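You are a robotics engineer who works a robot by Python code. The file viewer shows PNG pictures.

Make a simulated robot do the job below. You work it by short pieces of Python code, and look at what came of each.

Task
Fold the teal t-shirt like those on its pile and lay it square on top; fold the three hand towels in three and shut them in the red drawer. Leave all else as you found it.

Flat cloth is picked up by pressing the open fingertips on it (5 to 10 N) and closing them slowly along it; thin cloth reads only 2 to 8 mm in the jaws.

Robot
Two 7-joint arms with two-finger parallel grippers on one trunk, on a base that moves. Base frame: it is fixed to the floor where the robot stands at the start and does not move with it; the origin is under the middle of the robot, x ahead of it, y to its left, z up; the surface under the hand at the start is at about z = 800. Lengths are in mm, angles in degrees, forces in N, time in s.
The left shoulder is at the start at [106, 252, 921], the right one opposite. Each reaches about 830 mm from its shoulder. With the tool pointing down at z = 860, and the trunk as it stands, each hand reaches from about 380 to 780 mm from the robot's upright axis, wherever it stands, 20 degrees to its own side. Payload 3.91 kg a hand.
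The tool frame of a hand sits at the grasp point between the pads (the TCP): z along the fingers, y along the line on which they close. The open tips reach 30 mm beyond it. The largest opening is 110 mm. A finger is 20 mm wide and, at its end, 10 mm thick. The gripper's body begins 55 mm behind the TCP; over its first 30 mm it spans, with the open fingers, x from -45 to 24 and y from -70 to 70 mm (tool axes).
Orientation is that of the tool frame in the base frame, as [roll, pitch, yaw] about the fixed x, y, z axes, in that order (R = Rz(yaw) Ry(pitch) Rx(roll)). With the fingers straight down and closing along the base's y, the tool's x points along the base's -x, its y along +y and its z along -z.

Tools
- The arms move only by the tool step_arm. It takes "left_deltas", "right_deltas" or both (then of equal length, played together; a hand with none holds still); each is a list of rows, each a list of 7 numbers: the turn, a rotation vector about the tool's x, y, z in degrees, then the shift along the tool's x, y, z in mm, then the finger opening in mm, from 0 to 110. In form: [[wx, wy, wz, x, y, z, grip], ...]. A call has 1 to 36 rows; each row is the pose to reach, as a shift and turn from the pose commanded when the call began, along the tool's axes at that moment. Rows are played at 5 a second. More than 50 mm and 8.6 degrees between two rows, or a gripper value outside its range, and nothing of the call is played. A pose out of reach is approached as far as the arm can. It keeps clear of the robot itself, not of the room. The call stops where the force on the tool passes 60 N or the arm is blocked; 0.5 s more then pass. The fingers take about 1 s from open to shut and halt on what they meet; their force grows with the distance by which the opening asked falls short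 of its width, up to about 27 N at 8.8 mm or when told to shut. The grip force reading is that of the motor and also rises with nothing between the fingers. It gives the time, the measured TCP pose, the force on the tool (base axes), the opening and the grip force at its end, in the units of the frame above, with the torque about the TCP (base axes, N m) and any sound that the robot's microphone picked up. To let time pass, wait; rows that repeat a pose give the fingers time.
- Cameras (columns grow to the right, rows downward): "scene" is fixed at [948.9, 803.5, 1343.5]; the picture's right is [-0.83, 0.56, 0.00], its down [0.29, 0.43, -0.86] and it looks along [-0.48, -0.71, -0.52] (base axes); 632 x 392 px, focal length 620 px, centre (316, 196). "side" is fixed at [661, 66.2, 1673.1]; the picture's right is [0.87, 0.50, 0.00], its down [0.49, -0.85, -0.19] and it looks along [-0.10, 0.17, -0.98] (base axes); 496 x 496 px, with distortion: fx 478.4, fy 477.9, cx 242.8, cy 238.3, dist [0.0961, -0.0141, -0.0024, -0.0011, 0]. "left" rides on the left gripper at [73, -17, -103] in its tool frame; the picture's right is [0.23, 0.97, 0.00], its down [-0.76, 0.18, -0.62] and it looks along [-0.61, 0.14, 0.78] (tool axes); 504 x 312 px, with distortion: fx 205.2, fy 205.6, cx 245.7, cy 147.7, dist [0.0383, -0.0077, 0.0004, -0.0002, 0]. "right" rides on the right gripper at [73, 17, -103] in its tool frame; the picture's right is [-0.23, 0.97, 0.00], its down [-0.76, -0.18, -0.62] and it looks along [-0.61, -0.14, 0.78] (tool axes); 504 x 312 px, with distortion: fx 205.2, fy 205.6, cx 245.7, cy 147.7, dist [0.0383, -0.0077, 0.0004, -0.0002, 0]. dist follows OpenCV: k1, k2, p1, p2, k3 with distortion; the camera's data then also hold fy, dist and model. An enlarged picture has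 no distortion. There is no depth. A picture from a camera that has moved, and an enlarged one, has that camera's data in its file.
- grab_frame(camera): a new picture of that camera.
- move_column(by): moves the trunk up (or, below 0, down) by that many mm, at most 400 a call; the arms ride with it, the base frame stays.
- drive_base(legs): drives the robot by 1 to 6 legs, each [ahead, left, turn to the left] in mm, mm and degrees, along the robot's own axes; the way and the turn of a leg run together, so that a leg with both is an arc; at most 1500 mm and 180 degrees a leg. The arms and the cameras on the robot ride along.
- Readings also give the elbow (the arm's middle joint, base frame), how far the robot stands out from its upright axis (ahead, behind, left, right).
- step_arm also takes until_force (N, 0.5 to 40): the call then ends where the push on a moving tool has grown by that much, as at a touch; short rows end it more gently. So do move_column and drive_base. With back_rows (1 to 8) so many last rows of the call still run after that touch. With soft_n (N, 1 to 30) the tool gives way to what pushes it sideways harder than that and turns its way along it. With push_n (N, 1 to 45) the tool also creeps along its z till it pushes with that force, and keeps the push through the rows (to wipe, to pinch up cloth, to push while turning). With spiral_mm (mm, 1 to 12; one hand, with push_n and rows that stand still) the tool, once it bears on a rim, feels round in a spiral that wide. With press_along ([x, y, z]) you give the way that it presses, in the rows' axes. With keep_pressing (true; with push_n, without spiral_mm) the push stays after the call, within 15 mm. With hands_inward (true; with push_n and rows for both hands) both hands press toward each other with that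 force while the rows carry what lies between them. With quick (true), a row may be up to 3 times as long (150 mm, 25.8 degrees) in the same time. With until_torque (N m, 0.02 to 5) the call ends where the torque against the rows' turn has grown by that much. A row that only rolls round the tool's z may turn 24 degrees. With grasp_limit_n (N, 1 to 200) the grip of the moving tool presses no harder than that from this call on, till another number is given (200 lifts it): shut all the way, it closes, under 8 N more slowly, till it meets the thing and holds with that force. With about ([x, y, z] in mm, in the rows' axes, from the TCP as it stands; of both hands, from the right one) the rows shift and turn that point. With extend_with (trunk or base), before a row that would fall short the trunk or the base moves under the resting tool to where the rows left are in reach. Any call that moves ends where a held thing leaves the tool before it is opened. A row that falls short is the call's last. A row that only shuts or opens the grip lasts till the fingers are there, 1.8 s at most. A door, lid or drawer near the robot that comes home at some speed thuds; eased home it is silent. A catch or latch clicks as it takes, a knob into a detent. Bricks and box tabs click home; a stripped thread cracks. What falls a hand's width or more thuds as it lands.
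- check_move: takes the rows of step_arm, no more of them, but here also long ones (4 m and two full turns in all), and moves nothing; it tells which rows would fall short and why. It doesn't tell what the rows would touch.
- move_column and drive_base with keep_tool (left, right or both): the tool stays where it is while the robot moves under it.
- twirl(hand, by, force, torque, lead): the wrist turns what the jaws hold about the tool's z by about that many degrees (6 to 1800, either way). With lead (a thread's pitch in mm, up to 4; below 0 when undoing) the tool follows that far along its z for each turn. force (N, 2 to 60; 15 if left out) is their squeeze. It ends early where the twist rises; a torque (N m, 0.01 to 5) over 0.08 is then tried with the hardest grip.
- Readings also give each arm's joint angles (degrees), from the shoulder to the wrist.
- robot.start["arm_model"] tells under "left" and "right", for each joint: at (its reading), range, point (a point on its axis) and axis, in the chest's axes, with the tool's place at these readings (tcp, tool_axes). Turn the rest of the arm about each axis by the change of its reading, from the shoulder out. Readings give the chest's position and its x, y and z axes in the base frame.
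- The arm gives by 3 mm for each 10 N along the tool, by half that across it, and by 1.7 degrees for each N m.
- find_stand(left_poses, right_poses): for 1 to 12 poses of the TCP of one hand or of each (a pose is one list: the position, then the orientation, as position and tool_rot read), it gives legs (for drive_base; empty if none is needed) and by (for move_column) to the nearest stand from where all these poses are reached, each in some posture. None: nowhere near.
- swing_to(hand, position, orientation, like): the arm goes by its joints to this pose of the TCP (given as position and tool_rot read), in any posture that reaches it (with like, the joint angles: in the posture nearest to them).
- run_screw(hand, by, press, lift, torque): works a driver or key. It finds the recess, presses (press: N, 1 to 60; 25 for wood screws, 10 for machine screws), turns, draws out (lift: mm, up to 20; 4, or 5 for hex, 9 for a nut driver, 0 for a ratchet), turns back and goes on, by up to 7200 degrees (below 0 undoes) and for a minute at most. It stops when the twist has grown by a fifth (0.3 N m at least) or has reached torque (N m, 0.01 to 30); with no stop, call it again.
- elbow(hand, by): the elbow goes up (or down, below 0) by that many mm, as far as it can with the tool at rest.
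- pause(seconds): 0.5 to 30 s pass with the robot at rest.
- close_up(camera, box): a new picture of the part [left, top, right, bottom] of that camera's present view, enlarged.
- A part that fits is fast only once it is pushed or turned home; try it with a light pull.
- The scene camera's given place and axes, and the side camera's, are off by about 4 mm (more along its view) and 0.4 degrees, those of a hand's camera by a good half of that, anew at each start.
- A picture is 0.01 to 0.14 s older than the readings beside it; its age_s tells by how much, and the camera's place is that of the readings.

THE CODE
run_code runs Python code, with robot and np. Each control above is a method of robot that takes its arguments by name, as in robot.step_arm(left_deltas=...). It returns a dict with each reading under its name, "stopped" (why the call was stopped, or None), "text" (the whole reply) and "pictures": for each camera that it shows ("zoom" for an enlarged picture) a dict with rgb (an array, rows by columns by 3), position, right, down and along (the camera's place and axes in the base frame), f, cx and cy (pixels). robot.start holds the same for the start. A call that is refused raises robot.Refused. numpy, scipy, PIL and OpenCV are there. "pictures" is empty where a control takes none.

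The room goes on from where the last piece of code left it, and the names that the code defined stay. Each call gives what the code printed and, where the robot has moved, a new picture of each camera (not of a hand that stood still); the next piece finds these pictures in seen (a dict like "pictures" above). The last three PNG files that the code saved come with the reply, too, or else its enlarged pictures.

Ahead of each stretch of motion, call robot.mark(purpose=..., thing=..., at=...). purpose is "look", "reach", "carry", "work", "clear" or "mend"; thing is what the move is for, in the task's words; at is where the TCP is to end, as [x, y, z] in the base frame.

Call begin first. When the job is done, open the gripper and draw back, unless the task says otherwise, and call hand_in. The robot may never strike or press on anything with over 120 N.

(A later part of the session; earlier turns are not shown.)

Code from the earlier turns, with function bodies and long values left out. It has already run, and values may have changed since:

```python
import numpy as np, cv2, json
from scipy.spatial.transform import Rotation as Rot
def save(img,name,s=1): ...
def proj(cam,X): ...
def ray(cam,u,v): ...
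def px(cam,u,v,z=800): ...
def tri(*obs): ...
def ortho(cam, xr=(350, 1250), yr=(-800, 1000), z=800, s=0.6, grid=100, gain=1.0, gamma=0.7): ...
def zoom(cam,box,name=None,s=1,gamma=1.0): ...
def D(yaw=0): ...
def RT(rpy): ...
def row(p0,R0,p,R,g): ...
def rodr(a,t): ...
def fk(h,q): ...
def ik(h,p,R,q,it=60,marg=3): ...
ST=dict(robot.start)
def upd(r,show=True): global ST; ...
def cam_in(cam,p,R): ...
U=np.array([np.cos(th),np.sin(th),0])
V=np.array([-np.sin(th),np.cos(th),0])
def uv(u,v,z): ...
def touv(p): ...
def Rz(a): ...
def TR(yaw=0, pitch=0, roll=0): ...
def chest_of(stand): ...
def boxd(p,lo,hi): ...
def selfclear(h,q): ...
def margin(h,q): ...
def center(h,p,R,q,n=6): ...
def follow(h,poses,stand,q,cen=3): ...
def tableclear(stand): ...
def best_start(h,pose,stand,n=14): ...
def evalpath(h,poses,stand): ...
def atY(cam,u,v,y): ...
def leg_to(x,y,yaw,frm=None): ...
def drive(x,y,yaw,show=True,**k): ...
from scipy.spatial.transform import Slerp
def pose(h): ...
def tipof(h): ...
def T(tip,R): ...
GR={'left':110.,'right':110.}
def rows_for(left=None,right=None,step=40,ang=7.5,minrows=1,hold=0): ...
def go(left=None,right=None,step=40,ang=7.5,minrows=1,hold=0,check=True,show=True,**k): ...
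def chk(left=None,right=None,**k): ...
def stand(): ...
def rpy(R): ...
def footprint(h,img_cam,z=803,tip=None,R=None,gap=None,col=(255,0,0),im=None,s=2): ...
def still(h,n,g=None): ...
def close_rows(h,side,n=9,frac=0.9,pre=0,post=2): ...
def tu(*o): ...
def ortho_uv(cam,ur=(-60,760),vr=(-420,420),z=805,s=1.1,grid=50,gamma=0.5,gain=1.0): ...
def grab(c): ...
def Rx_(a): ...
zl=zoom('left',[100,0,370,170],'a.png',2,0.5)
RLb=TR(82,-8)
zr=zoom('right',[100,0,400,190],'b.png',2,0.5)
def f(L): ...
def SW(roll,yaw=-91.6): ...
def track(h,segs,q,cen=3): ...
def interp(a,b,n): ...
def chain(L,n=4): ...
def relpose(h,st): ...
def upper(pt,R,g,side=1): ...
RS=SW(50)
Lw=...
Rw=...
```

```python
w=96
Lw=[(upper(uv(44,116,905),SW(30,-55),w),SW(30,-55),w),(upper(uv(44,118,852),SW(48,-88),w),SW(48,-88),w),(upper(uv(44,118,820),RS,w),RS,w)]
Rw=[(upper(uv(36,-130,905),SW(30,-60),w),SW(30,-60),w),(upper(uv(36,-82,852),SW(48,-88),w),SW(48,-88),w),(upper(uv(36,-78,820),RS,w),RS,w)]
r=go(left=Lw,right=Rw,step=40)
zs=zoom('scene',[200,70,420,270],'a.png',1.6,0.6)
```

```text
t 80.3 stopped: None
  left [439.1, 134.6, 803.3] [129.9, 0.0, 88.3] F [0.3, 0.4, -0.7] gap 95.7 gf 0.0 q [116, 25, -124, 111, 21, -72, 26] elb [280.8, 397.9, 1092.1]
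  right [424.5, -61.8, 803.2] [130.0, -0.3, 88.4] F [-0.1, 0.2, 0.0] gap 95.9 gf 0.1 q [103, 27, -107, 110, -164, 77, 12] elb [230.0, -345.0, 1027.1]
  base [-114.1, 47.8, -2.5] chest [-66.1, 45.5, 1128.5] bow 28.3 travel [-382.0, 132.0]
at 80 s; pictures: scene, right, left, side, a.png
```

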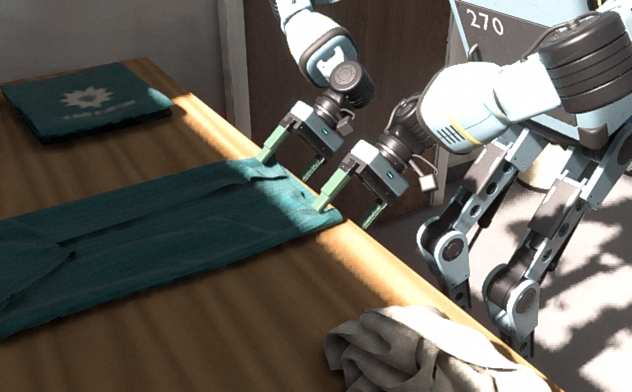

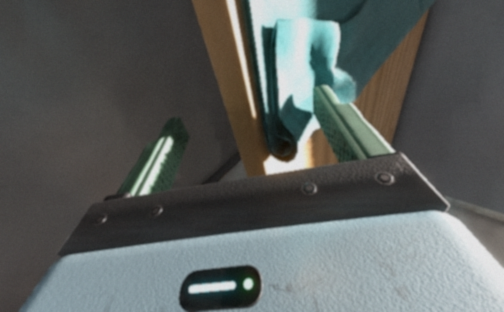

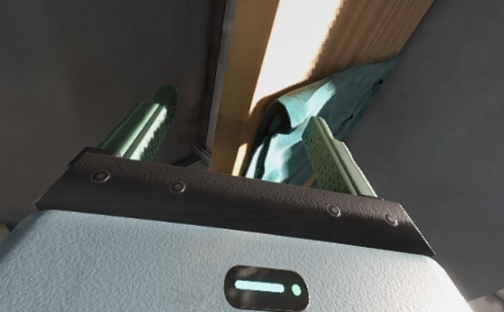

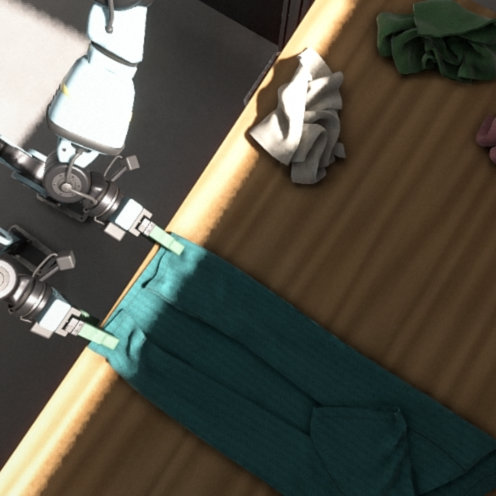

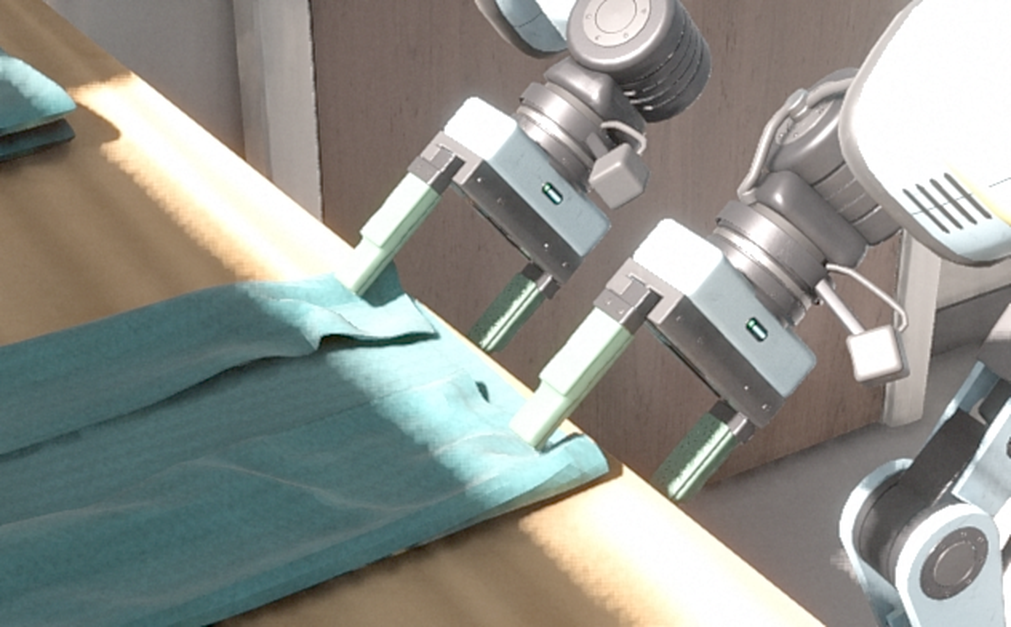

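```python
def downdir(h): return [float(x) for x in pose(h)[1].inv().apply([0,0,-1])]
def fing(h,side=1): p,R=pose(h); return tipof(h)+side*R.apply([0,ST[h+'_finger_gap']/2,0])
robot.mark(purpose='work',thing='teal t-shirt',at=[float(x) for x in uv(-10,118,800)])
r=go(left=[(upper(uv(44,118,811),RS,w),RS,w)],right=[(upper(uv(36,-78,811),RS,w),RS,w)],step=8,show=False)
r=upd(robot.step_arm(left_deltas=still('left',5),right_deltas=still('right',5),push_n=3.5,press_along=downdir('left')))
print(fing('left'),fing('right'))
def shift_rows(h,d,n,g=None):
    R=pose(h)[1]; dd=R.inv().apply(d)
    return [[0,0,0]+[float(x) for x in dd*(i/n)]+[GR[h] if g is None else g] for i in range(1,n+1)]
if min(ST['left_wrist_force'][2],ST['right_wrist_force'][2])>1.5:
    r=upd(robot.step_arm(left_deltas=shift_rows('left',-53*U,6),right_deltas=shift_rows('right',-53*U,6)))
print(touv(fing('left')),touv(fing('right')))
zl=zoom('left',[130,30,370,180],'a.png',2,0.6);zr=zoom('right',[130,30,370,180],'b.png',2,0.6);zs=zoom('scene',[200,70,420,270],'c.png',1.6,0.6)
```

```text
t 82.6 stopped: None
  left [439.1, 133.5, 786.4] [129.6, 0.0, 88.3] F [0.6, 0.3, 2.4] gap 95.9 gf 1.0 q [114, 24, -124, 109, 18, -71, 27] elb [280.9, 393.9, 1079.1]
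  right [425.3, -61.4, 790.0] [129.7, 0.1, 88.4] F [0.2, 0.0, 2.5] gap 96.1 gf 1.7 q [104, 25, -110, 108, -165, 76, 15] elb [232.9, -338.9, 1028.9]
  base [-114.1, 47.8, -2.5] chest [-66.3, 45.5, 1128.6] bow 28.3 travel [-382.0, 132.0]
[492.75102766 131.89326667 804.24610999] [479.08262859 -62.89249408 807.76959231]
t 84.3 stopped: None
  left [385.7, 135.0, 785.9] [129.8, 0.0, 88.3] F [0.7, 0.3, 0.5] gap 95.9 gf 0.5 q [113, 25, -126, 118, 16, -80, 31] elb [278.0, 399.1, 1071.1]
  right [372.3, -60.5, 789.3] [130.0, 0.1, 88.4] F [-0.1, 0.0, -0.1] gap 95.9 gf 0.0 q [110, 23, -122, 117, -164, 82, 27] elb [246.0, -326.9, 1059.0]
  base [-114.2, 47.8, -2.5] chest [-65.9, 45.3, 1127.4] bow 28.4 travel [-382.0, 132.0]
[ -8.9 117.7] [-16.7 -78. ]
at 85 s; pictures: scene, right, left, side, a.png, b.png, c.png
```

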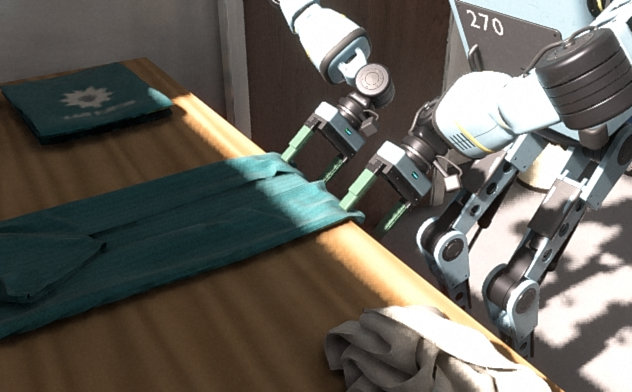

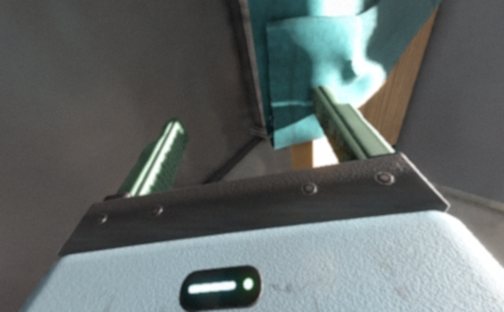

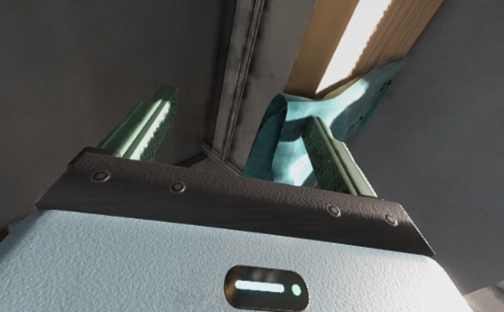

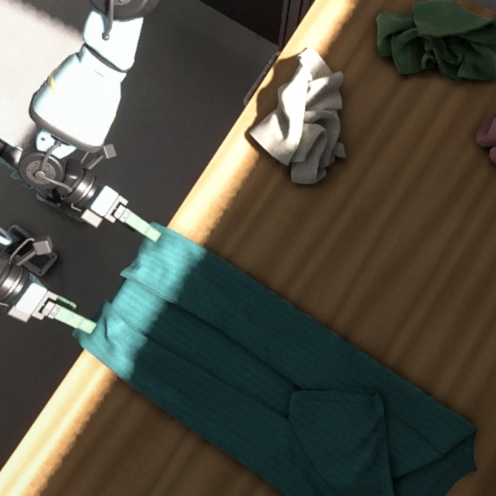

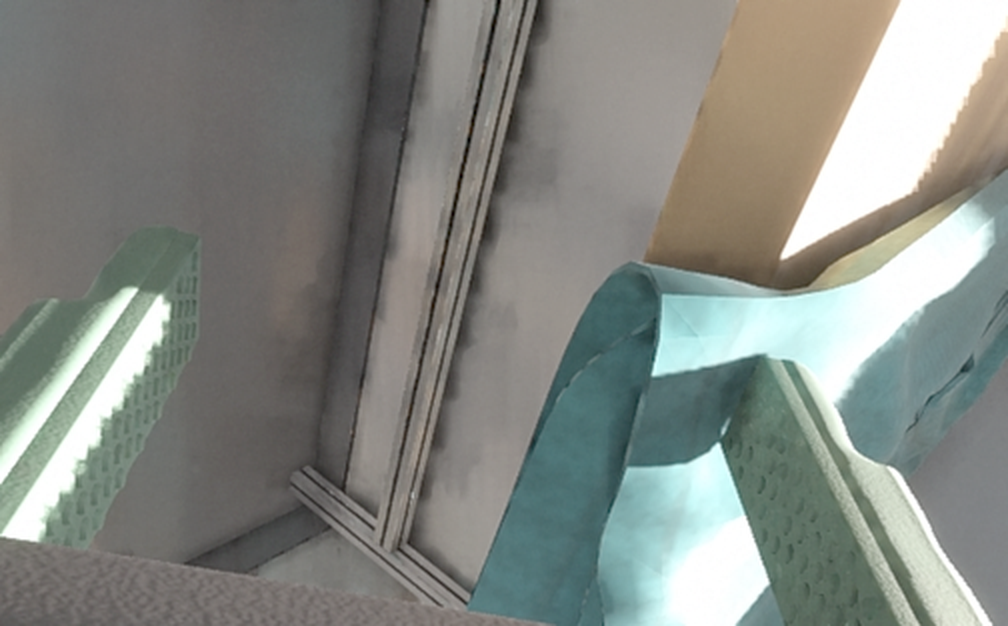

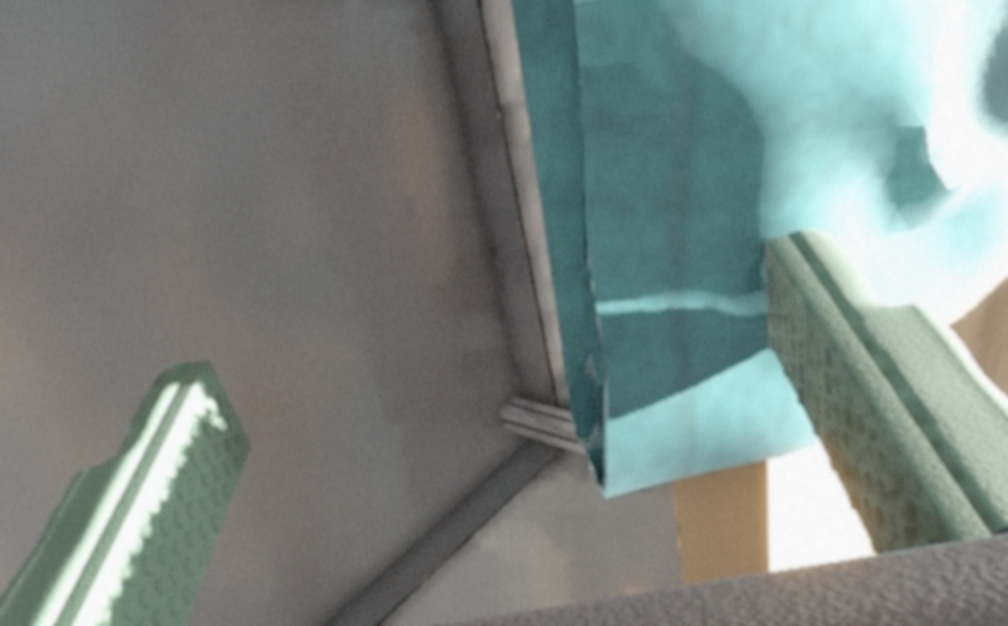

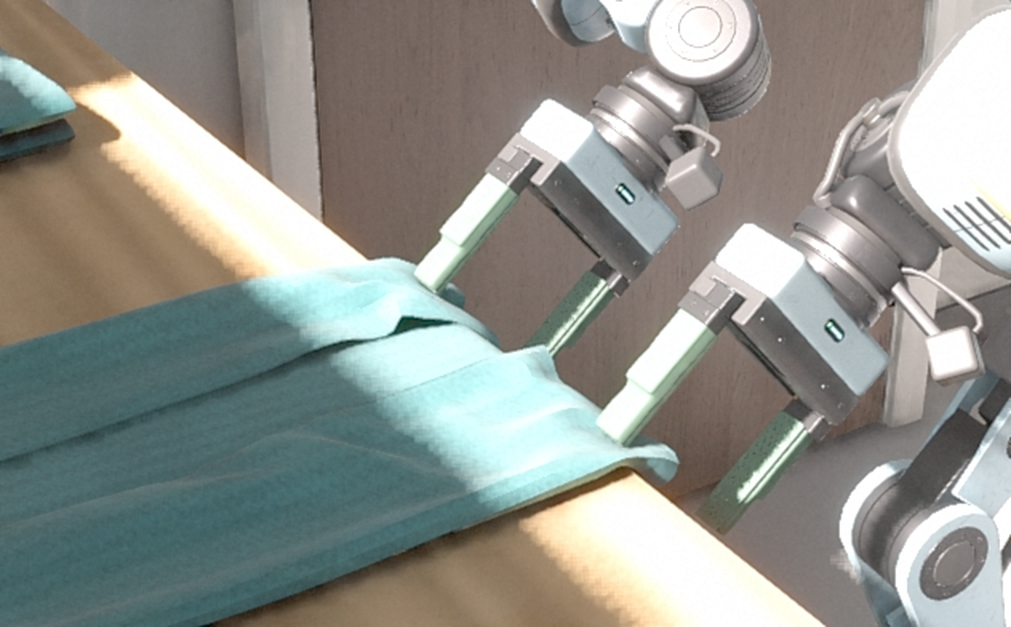

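```python
fl=fing('left');fr=fing('right')
fl2=uv(-11,118,805);fr2=uv(-14,-78,807)
def scoop(f0,rl):
    return [(upper(f0,SW(rl),60),SW(rl),60),(upper(f0,SW(rl),30),SW(rl),30),(upper(f0,SW(rl),4),SW(rl),0)]
for rl in (75,70,65):
    chk(left=scoop(fl2,rl),right=scoop(fr2,rl),step=8,ang=5)
save(ortho_uv(grab('side')),'c.png')
```

```text
9 right hand would fall short: row 4, 5, 6, 7, 8, 9 (row 4: joint 3, 5 at its end (1 is at the shoulder); short by 5.0 mm and 6.0 degrees; another posture of the arm reaches the last pose; with extend_with the robot looks for a place from which the rows are in reach)
8 right hand would fall short: row 4, 5, 6, 7, 8 (row 4: joint 3, 5 at its end (1 is at the shoulder); short by 5.0 mm and 6.0 degrees; another posture of the arm reaches the last pose; with extend_with the robot looks for a place from which the rows are in reach)
7 right hand would fall short: row 4 (row 4: joint 3, 5 at its end (1 is at the shoulder); short by 4.0 mm and 2.0 degrees; another posture of the arm reaches the last pose; with extend_with the robot looks for a place from which the rows are in reach)
at 85 s; pictures: scene, side, c.png
```

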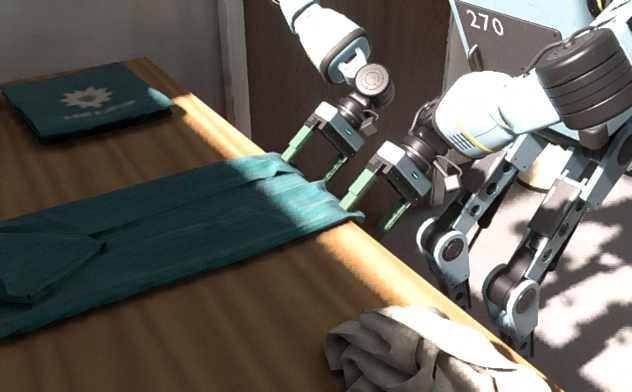

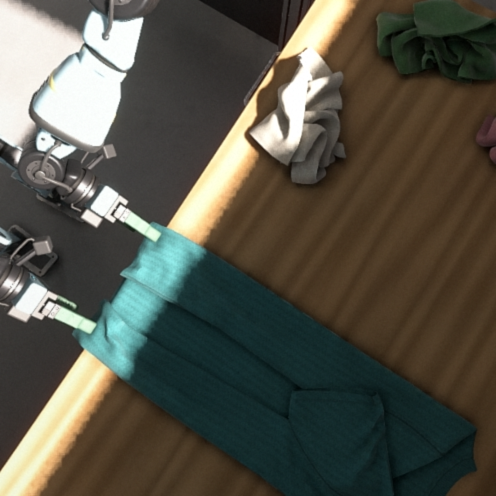

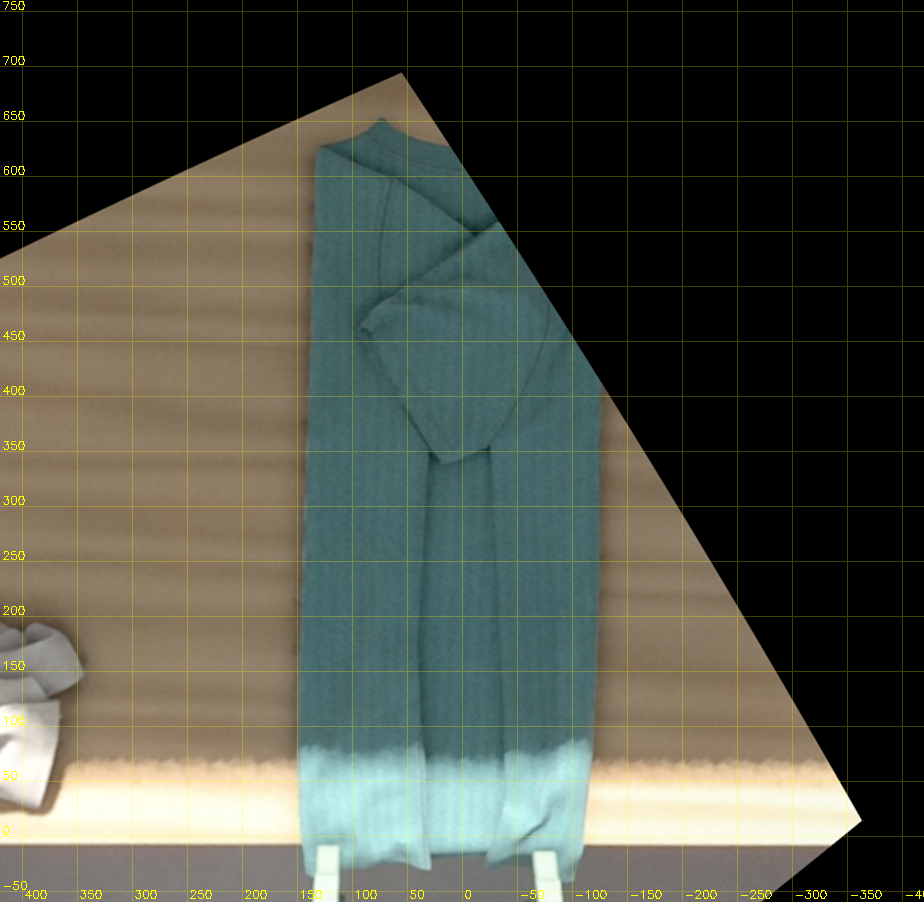

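```python
print(touv(px(zl,780/2,265/2,800)),touv(px(zl,895/2,5/2,800)),touv(px(zr,765/2,465/2,803)),touv(px(zr,768/2,580/2,803)))
def scoop(v,rl,ue=-14,dz=0):
    R=SW(rl)
    return [(upper(uv(ue-6,v,754+dz),R,74,-1),R,74),(upper(uv(ue,v,764+dz),R,60,-1),R,60),(upper(uv(ue,v,784+dz),R,34,-1),R,34),(upper(uv(ue,v,803+dz),R,4,-1),R,0)]
Lw=scoop(118,60);Rw=scoop(-78,54,dz=2)
chk(left=Lw,right=Rw,step=9,ang=5)
```

```text
[-10.7 144.5] [-13.9 182.9] [ -12.4 -119.5] [ -13.1 -151.9]
9 every row is in reach
at 85 s; pictures: scene, side
```

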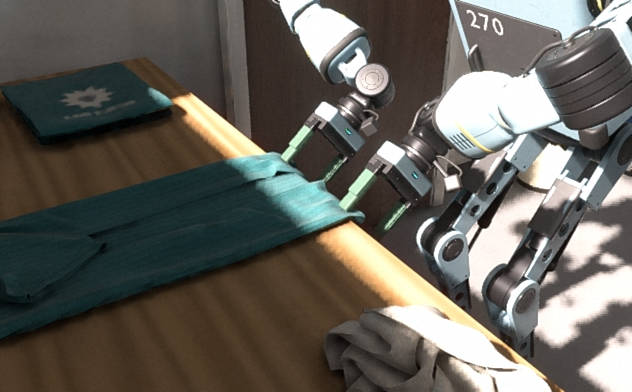

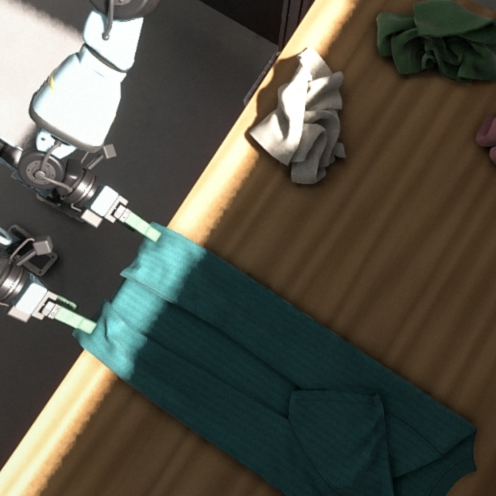

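```python
up=np.array([0,0,12.])
Lw=[(tipof('left')+up,pose('left')[1],92)]+scoop(118,60,-16);Rw=[(tipof('right')+up,pose('right')[1],92)]+scoop(-78,54,-17,dz=2)
r=go(left=Lw,right=Rw,step=9,ang=5,hold=3)
zl=zoom('left',[130,30,370,180],'a.png',2,0.6);zr=zoom('right',[130,30,370,180],'b.png',2,0.6);zs=zoom('scene',[220,100,400,260],'c.png',1.6,0.6)
```

```text
t 87.8 stopped: None
  left [407.7, 134.5, 820.4] [119.8, 0.0, 88.6] F [1.2, 0.3, 2.0] gap 5.5 gf 17.9 q [114, 24, -126, 118, 9, -85, 32] elb [279.8, 396.0, 1080.2]
  right [403.2, -60.9, 825.4] [125.5, 0.2, 88.4] F [1.5, 0.2, 3.2] gap 6.9 gf 23.5 q [116, 22, -122, 116, -163, 80, 27] elb [250.8, -323.9, 1088.1]
  base [-114.1, 47.8, -2.5] chest [-66.1, 45.5, 1128.5] bow 28.3 travel [-382.0, 132.0]
at 88 s; pictures: scene, right, left, side, a.png, b.png, c.png
```

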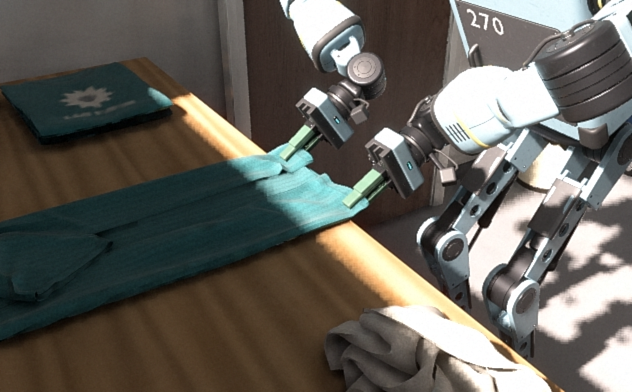

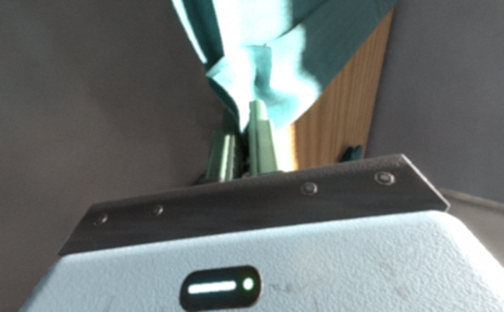

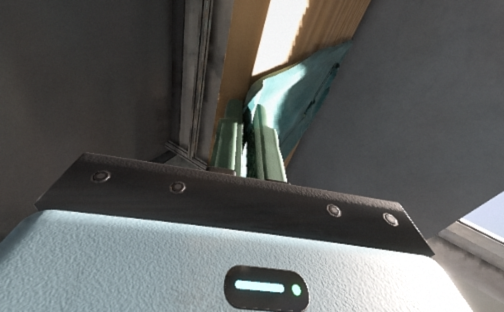

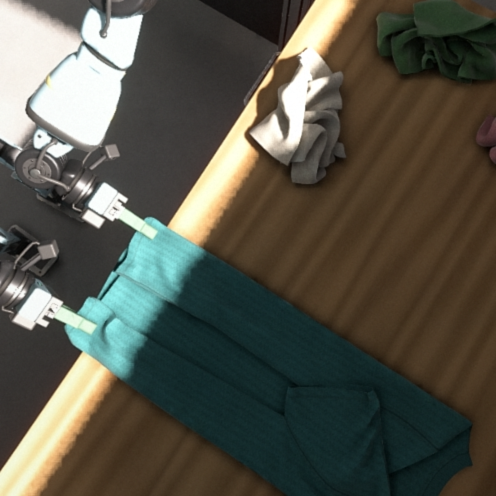

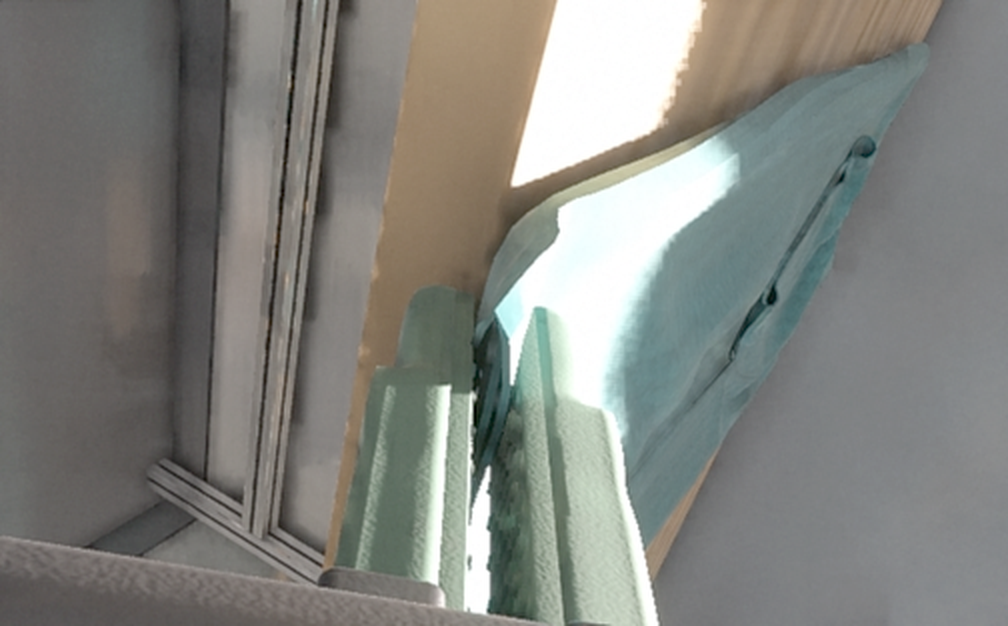

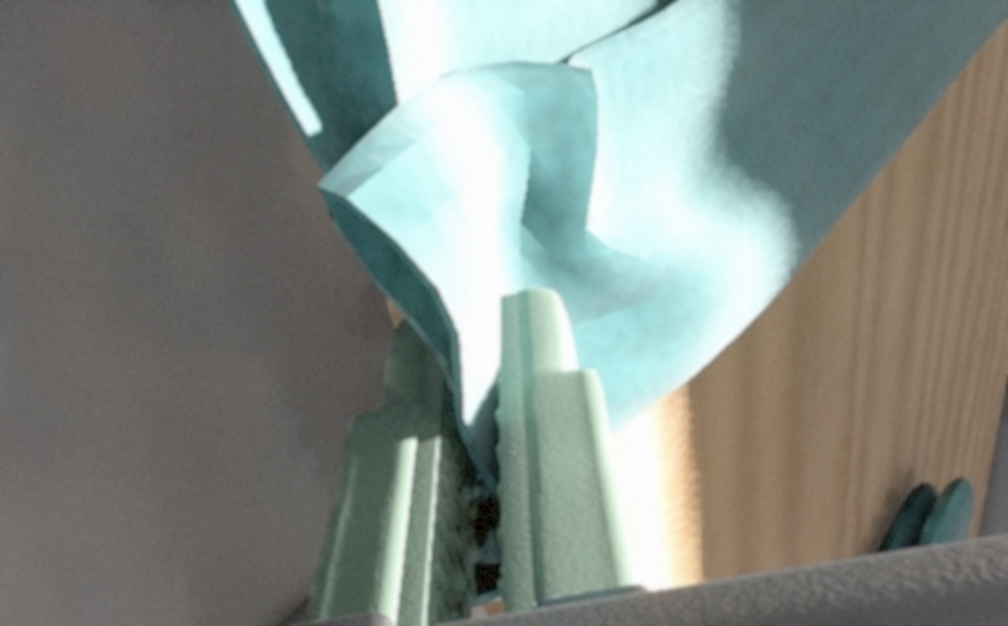

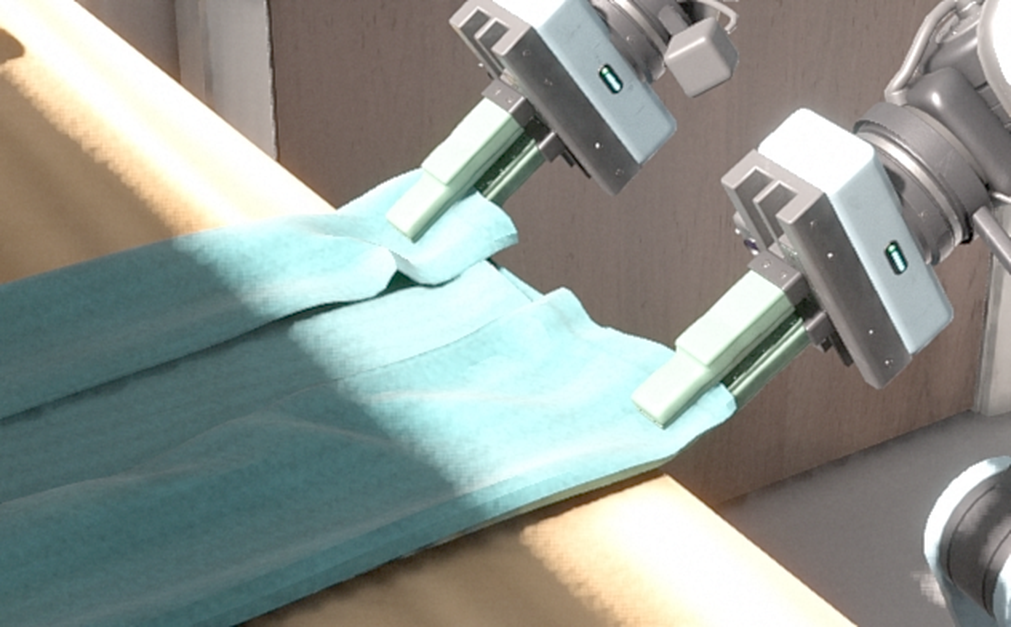

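```python
vl,vr=117,-79
robot.mark(purpose='work',thing='teal t-shirt',at=[float(x) for x in uv(340,vl,850)])
def both(L,g=0): 
    return dict(left=[(uv(u,vl+dv,z),SW(rl),g) for u,dv,z,rl in L],right=[(uv(u,vr+dv,z),SW(rl),g) for u,dv,z,rl in L])
r=go(**both([(-25,0,822,54),(-75,0,880,45),(-115,0,950,35),(-135,0,1020,25)]),step=22)
save(ortho_uv(grab('side'),ur=(-200,620)),'c.png')
```

```text
t 91.4 stopped: None
  left [302.5, 136.6, 1046.7] [155.6, -0.1, 88.3] F [0.3, 0.4, -0.6] gap 5.3 gf 17.8 q [144, 34, -94, 131, 88, -87, 8] elb [236.0, 446.9, 1240.1]
  right [296.5, -59.3, 1046.9] [155.6, -0.2, 88.3] F [0.2, 0.1, -0.6] gap 6.2 gf 22.0 q [141, 31, -92, 129, -93, 88, 7] elb [210.0, -365.9, 1232.9]
  base [-114.1, 47.8, -2.5] chest [-65.9, 45.3, 1127.9] bow 28.4 travel [-382.0, 132.0]
at 92 s; pictures: scene, right, left, side, c.png
```

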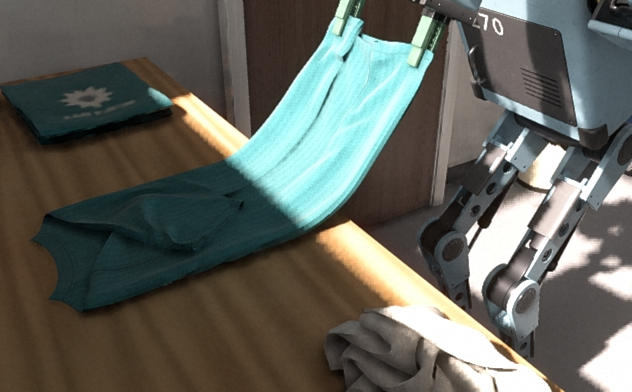

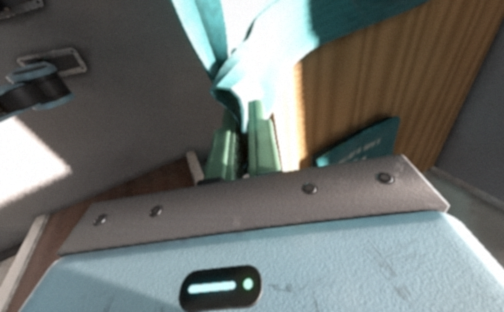

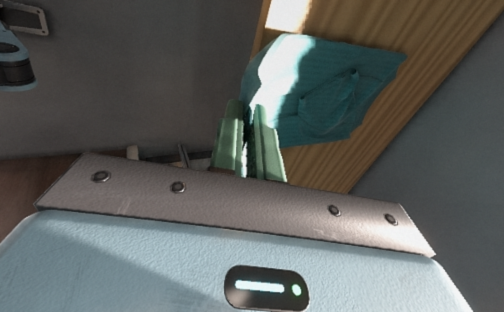

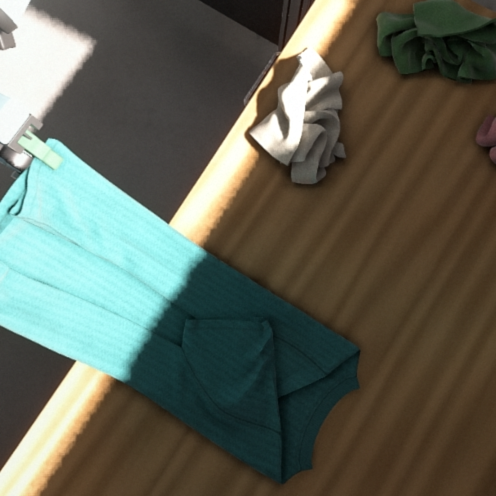

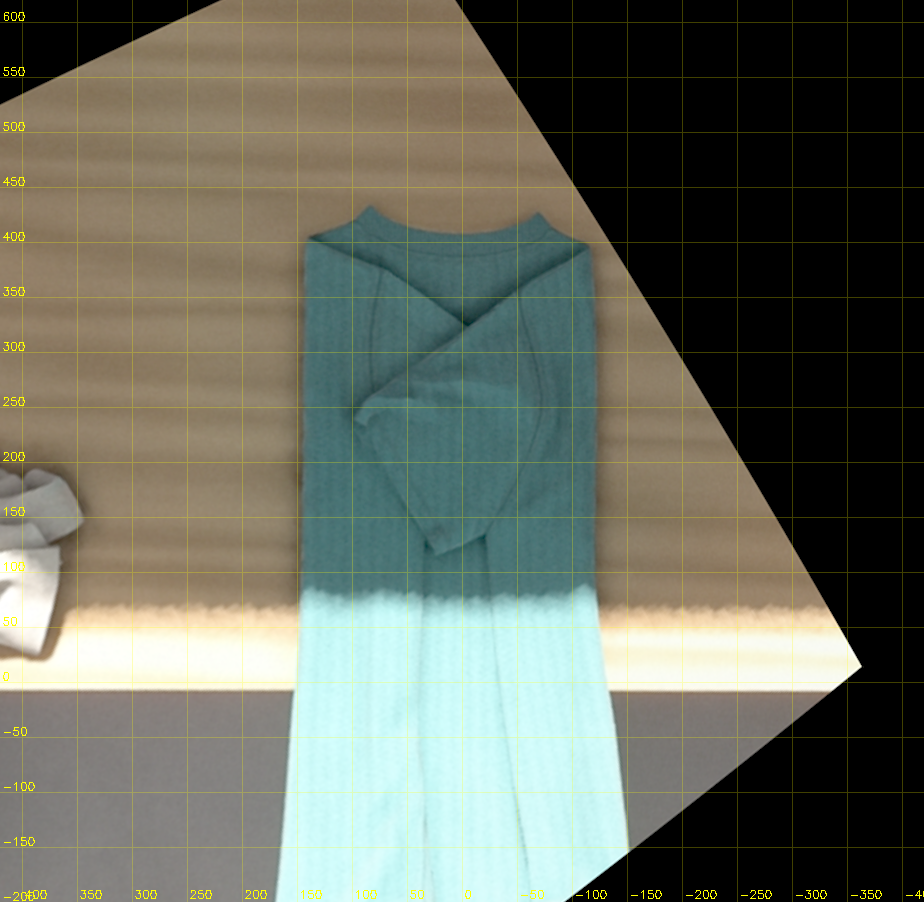

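```python
b=np.array(stand()); t=b[:2]+395*U[:2]-5*V[:2]
r=drive(t[0],t[1],b[2])
print(touv(tipof('left')),touv(tipof('right')))
L=[(305,-5,965,0),(345,-6,900,-20),(360,-7,850,-32)]
r=go(left=[(uv(u+5,vl+dv,z),SW(rl),0) for u,dv,z,rl in L],right=[(uv(u-5,vr+dv,z),SW(rl),0) for u,dv,z,rl in L],step=25)
save(ortho_uv(grab('side'),ur=(-200,620)),'c.png');save(ortho_uv(grab('scene'),ur=(-200,620)),'b.png');zs=zoom('scene',[0,130,330,340],'a.png',1.6,0.55)
```

```text
t 94.5 stopped: None
  left [701.6, 120.5, 1046.7] [155.6, -0.1, 88.5] F [-0.1, 0.4, -0.4] gap 5.3 gf 17.4 q [144, 34, -94, 131, 88, -87, 8] elb [634.0, 430.0, 1240.0]
  right [696.5, -75.8, 1047.0] [155.7, -0.2, 88.5] F [-0.1, 0.3, -0.5] gap 6.2 gf 22.2 q [141, 31, -92, 129, -93, 88, 7] elb [610.9, -381.9, 1232.9]
  base [280.9, 29.5, -2.5] chest [333.9, 27.9, 1127.6] bow 28.4 travel [-382.0, 132.0]
[266.  112.2] [266.3 -84.1]
t 97.1 stopped: None
  left [829.1, 115.1, 875.8] [-148.0, 0.3, 88.4] F [-0.2, 0.4, -0.6] gap 5.3 gf 17.4 q [114, 12, -100, 54, 115, -103, -46] elb [694.0, 304.9, 1092.1]
  right [813.3, -80.8, 875.9] [-148.3, -0.1, 88.3] F [0.0, 0.3, 0.0] gap 6.2 gf 21.2 q [114, 10, -98, 55, -66, 103, -45] elb [670.0, -267.1, 1089.0]
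  base [281.2, 29.5, -2.5] chest [333.2, 28.0, 1128.9] bow 28.3 travel [-382.0, 132.0]
at 97 s; pictures: scene, right, left, side, c.png, b.png, a.png
```

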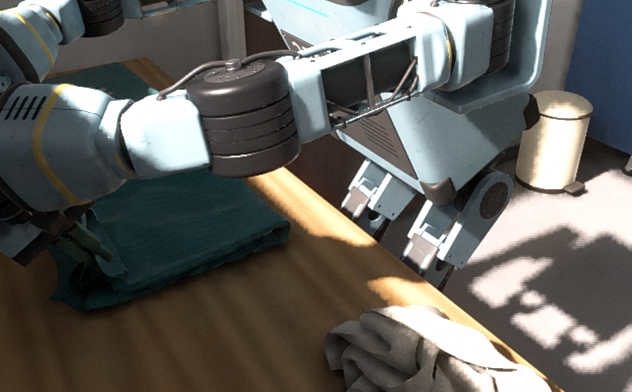

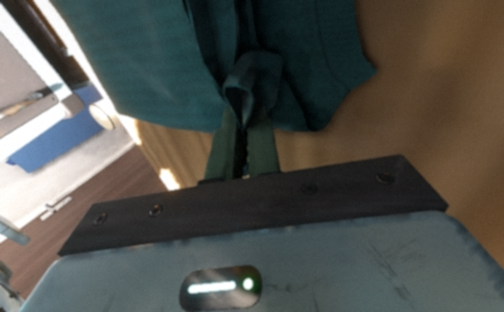

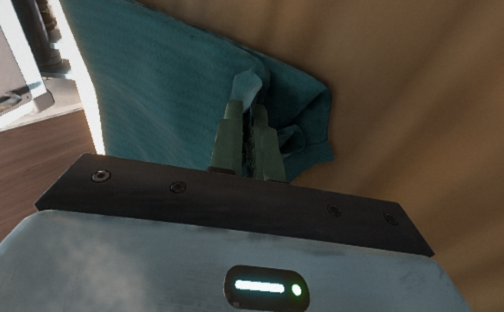

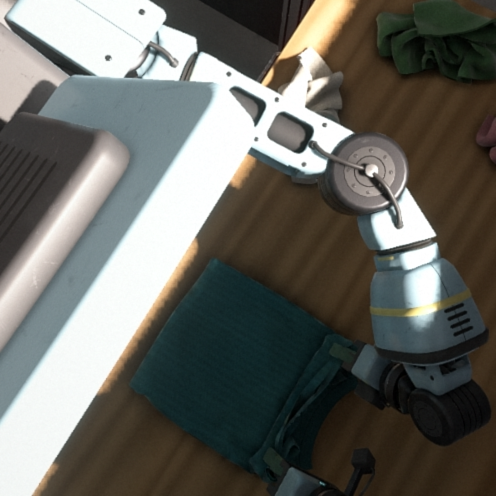

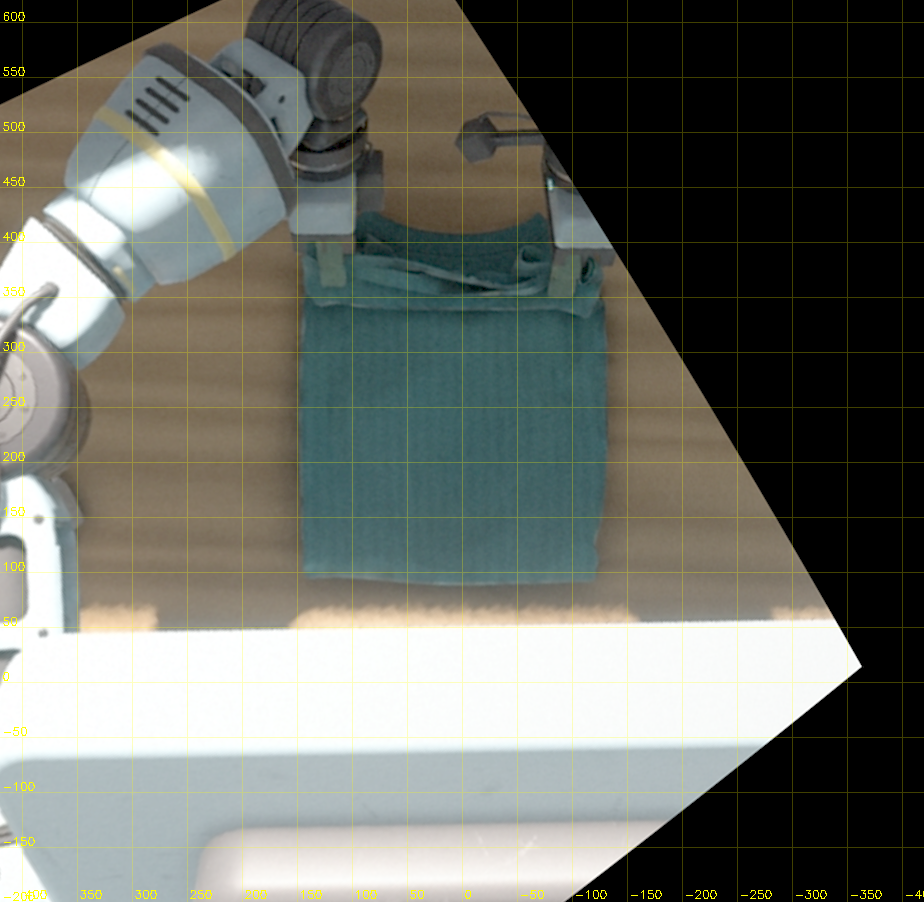

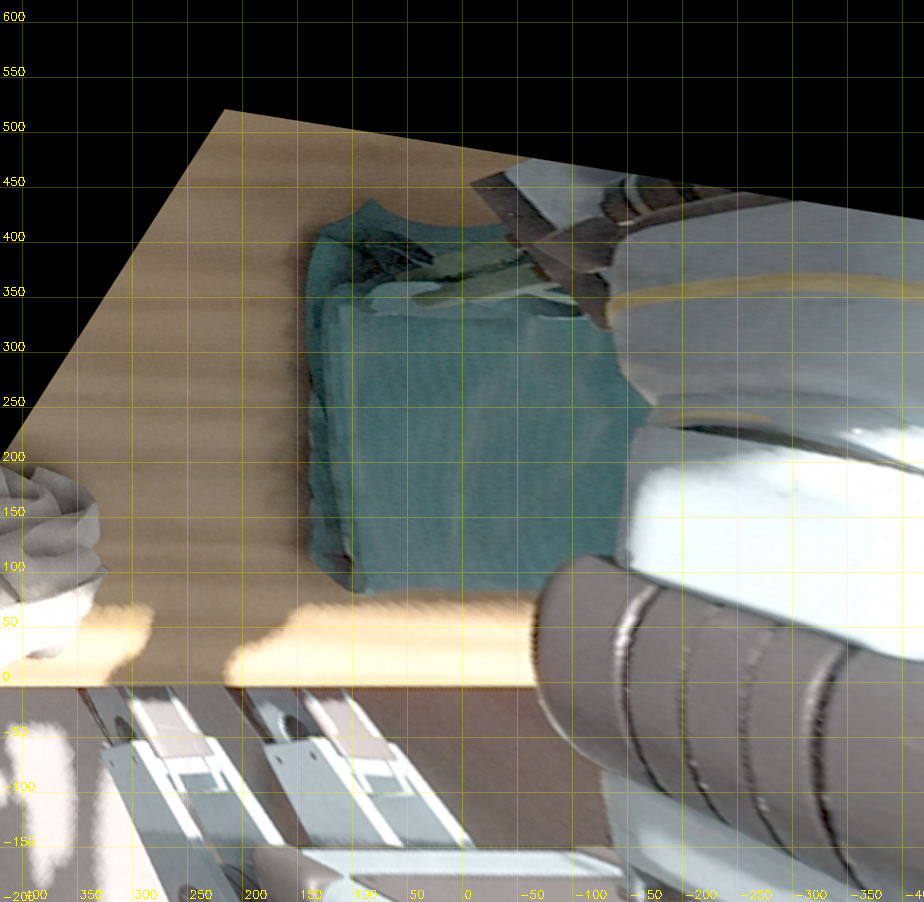

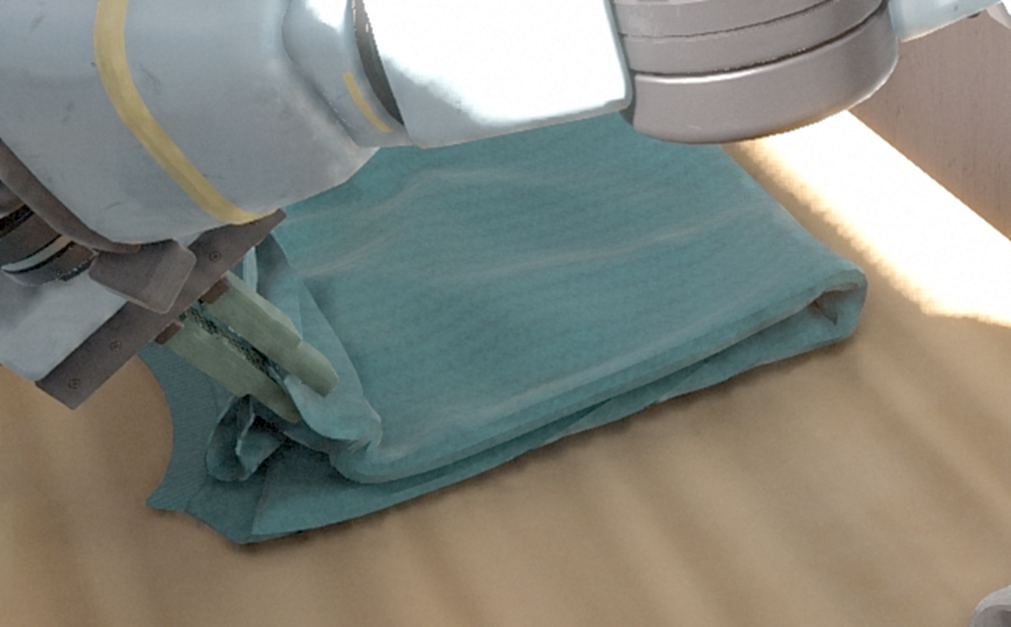

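```python
robot.mark(purpose='mend',thing='teal t-shirt',at=[float(x) for x in uv(165,110,990)])
L=[(310,-7,905,-22),(230,-7,975,-8),(175,-7,1000,0),(160,-7,960,0)]
r=go(left=[(uv(u+5,vl+dv,z),SW(rl),0) for u,dv,z,rl in L],right=[(uv(u-3,vr+dv,z),SW(rl),0) for u,dv,z,rl in L],step=28)
save(ortho_uv(grab('side'),ur=(-200,620)),'c.png');zs=zoom('scene',[20,100,380,340],'a.png',1.6,0.55)
```

```text
t 99.8 stopped: None
  left [612.8, 120.0, 990.1] [-179.9, -0.3, 88.3] F [0.2, 0.0, -0.1] gap 5.3 gf 17.8 q [137, 33, -95, 134, 105, -84, 10] elb [649.0, 424.0, 1209.1]
  right [599.7, -74.9, 990.5] [-179.5, 0.3, 88.3] F [-0.1, 0.2, -0.3] gap 6.0 gf 20.9 q [134, 31, -92, 134, -75, 85, 11] elb [623.9, -381.0, 1200.1]
  base [281.2, 29.5, -2.5] chest [333.5, 27.8, 1127.7] bow 28.4 travel [-382.0, 132.0]
at 101 s; pictures: scene, right, left, side, c.png, a.png
```

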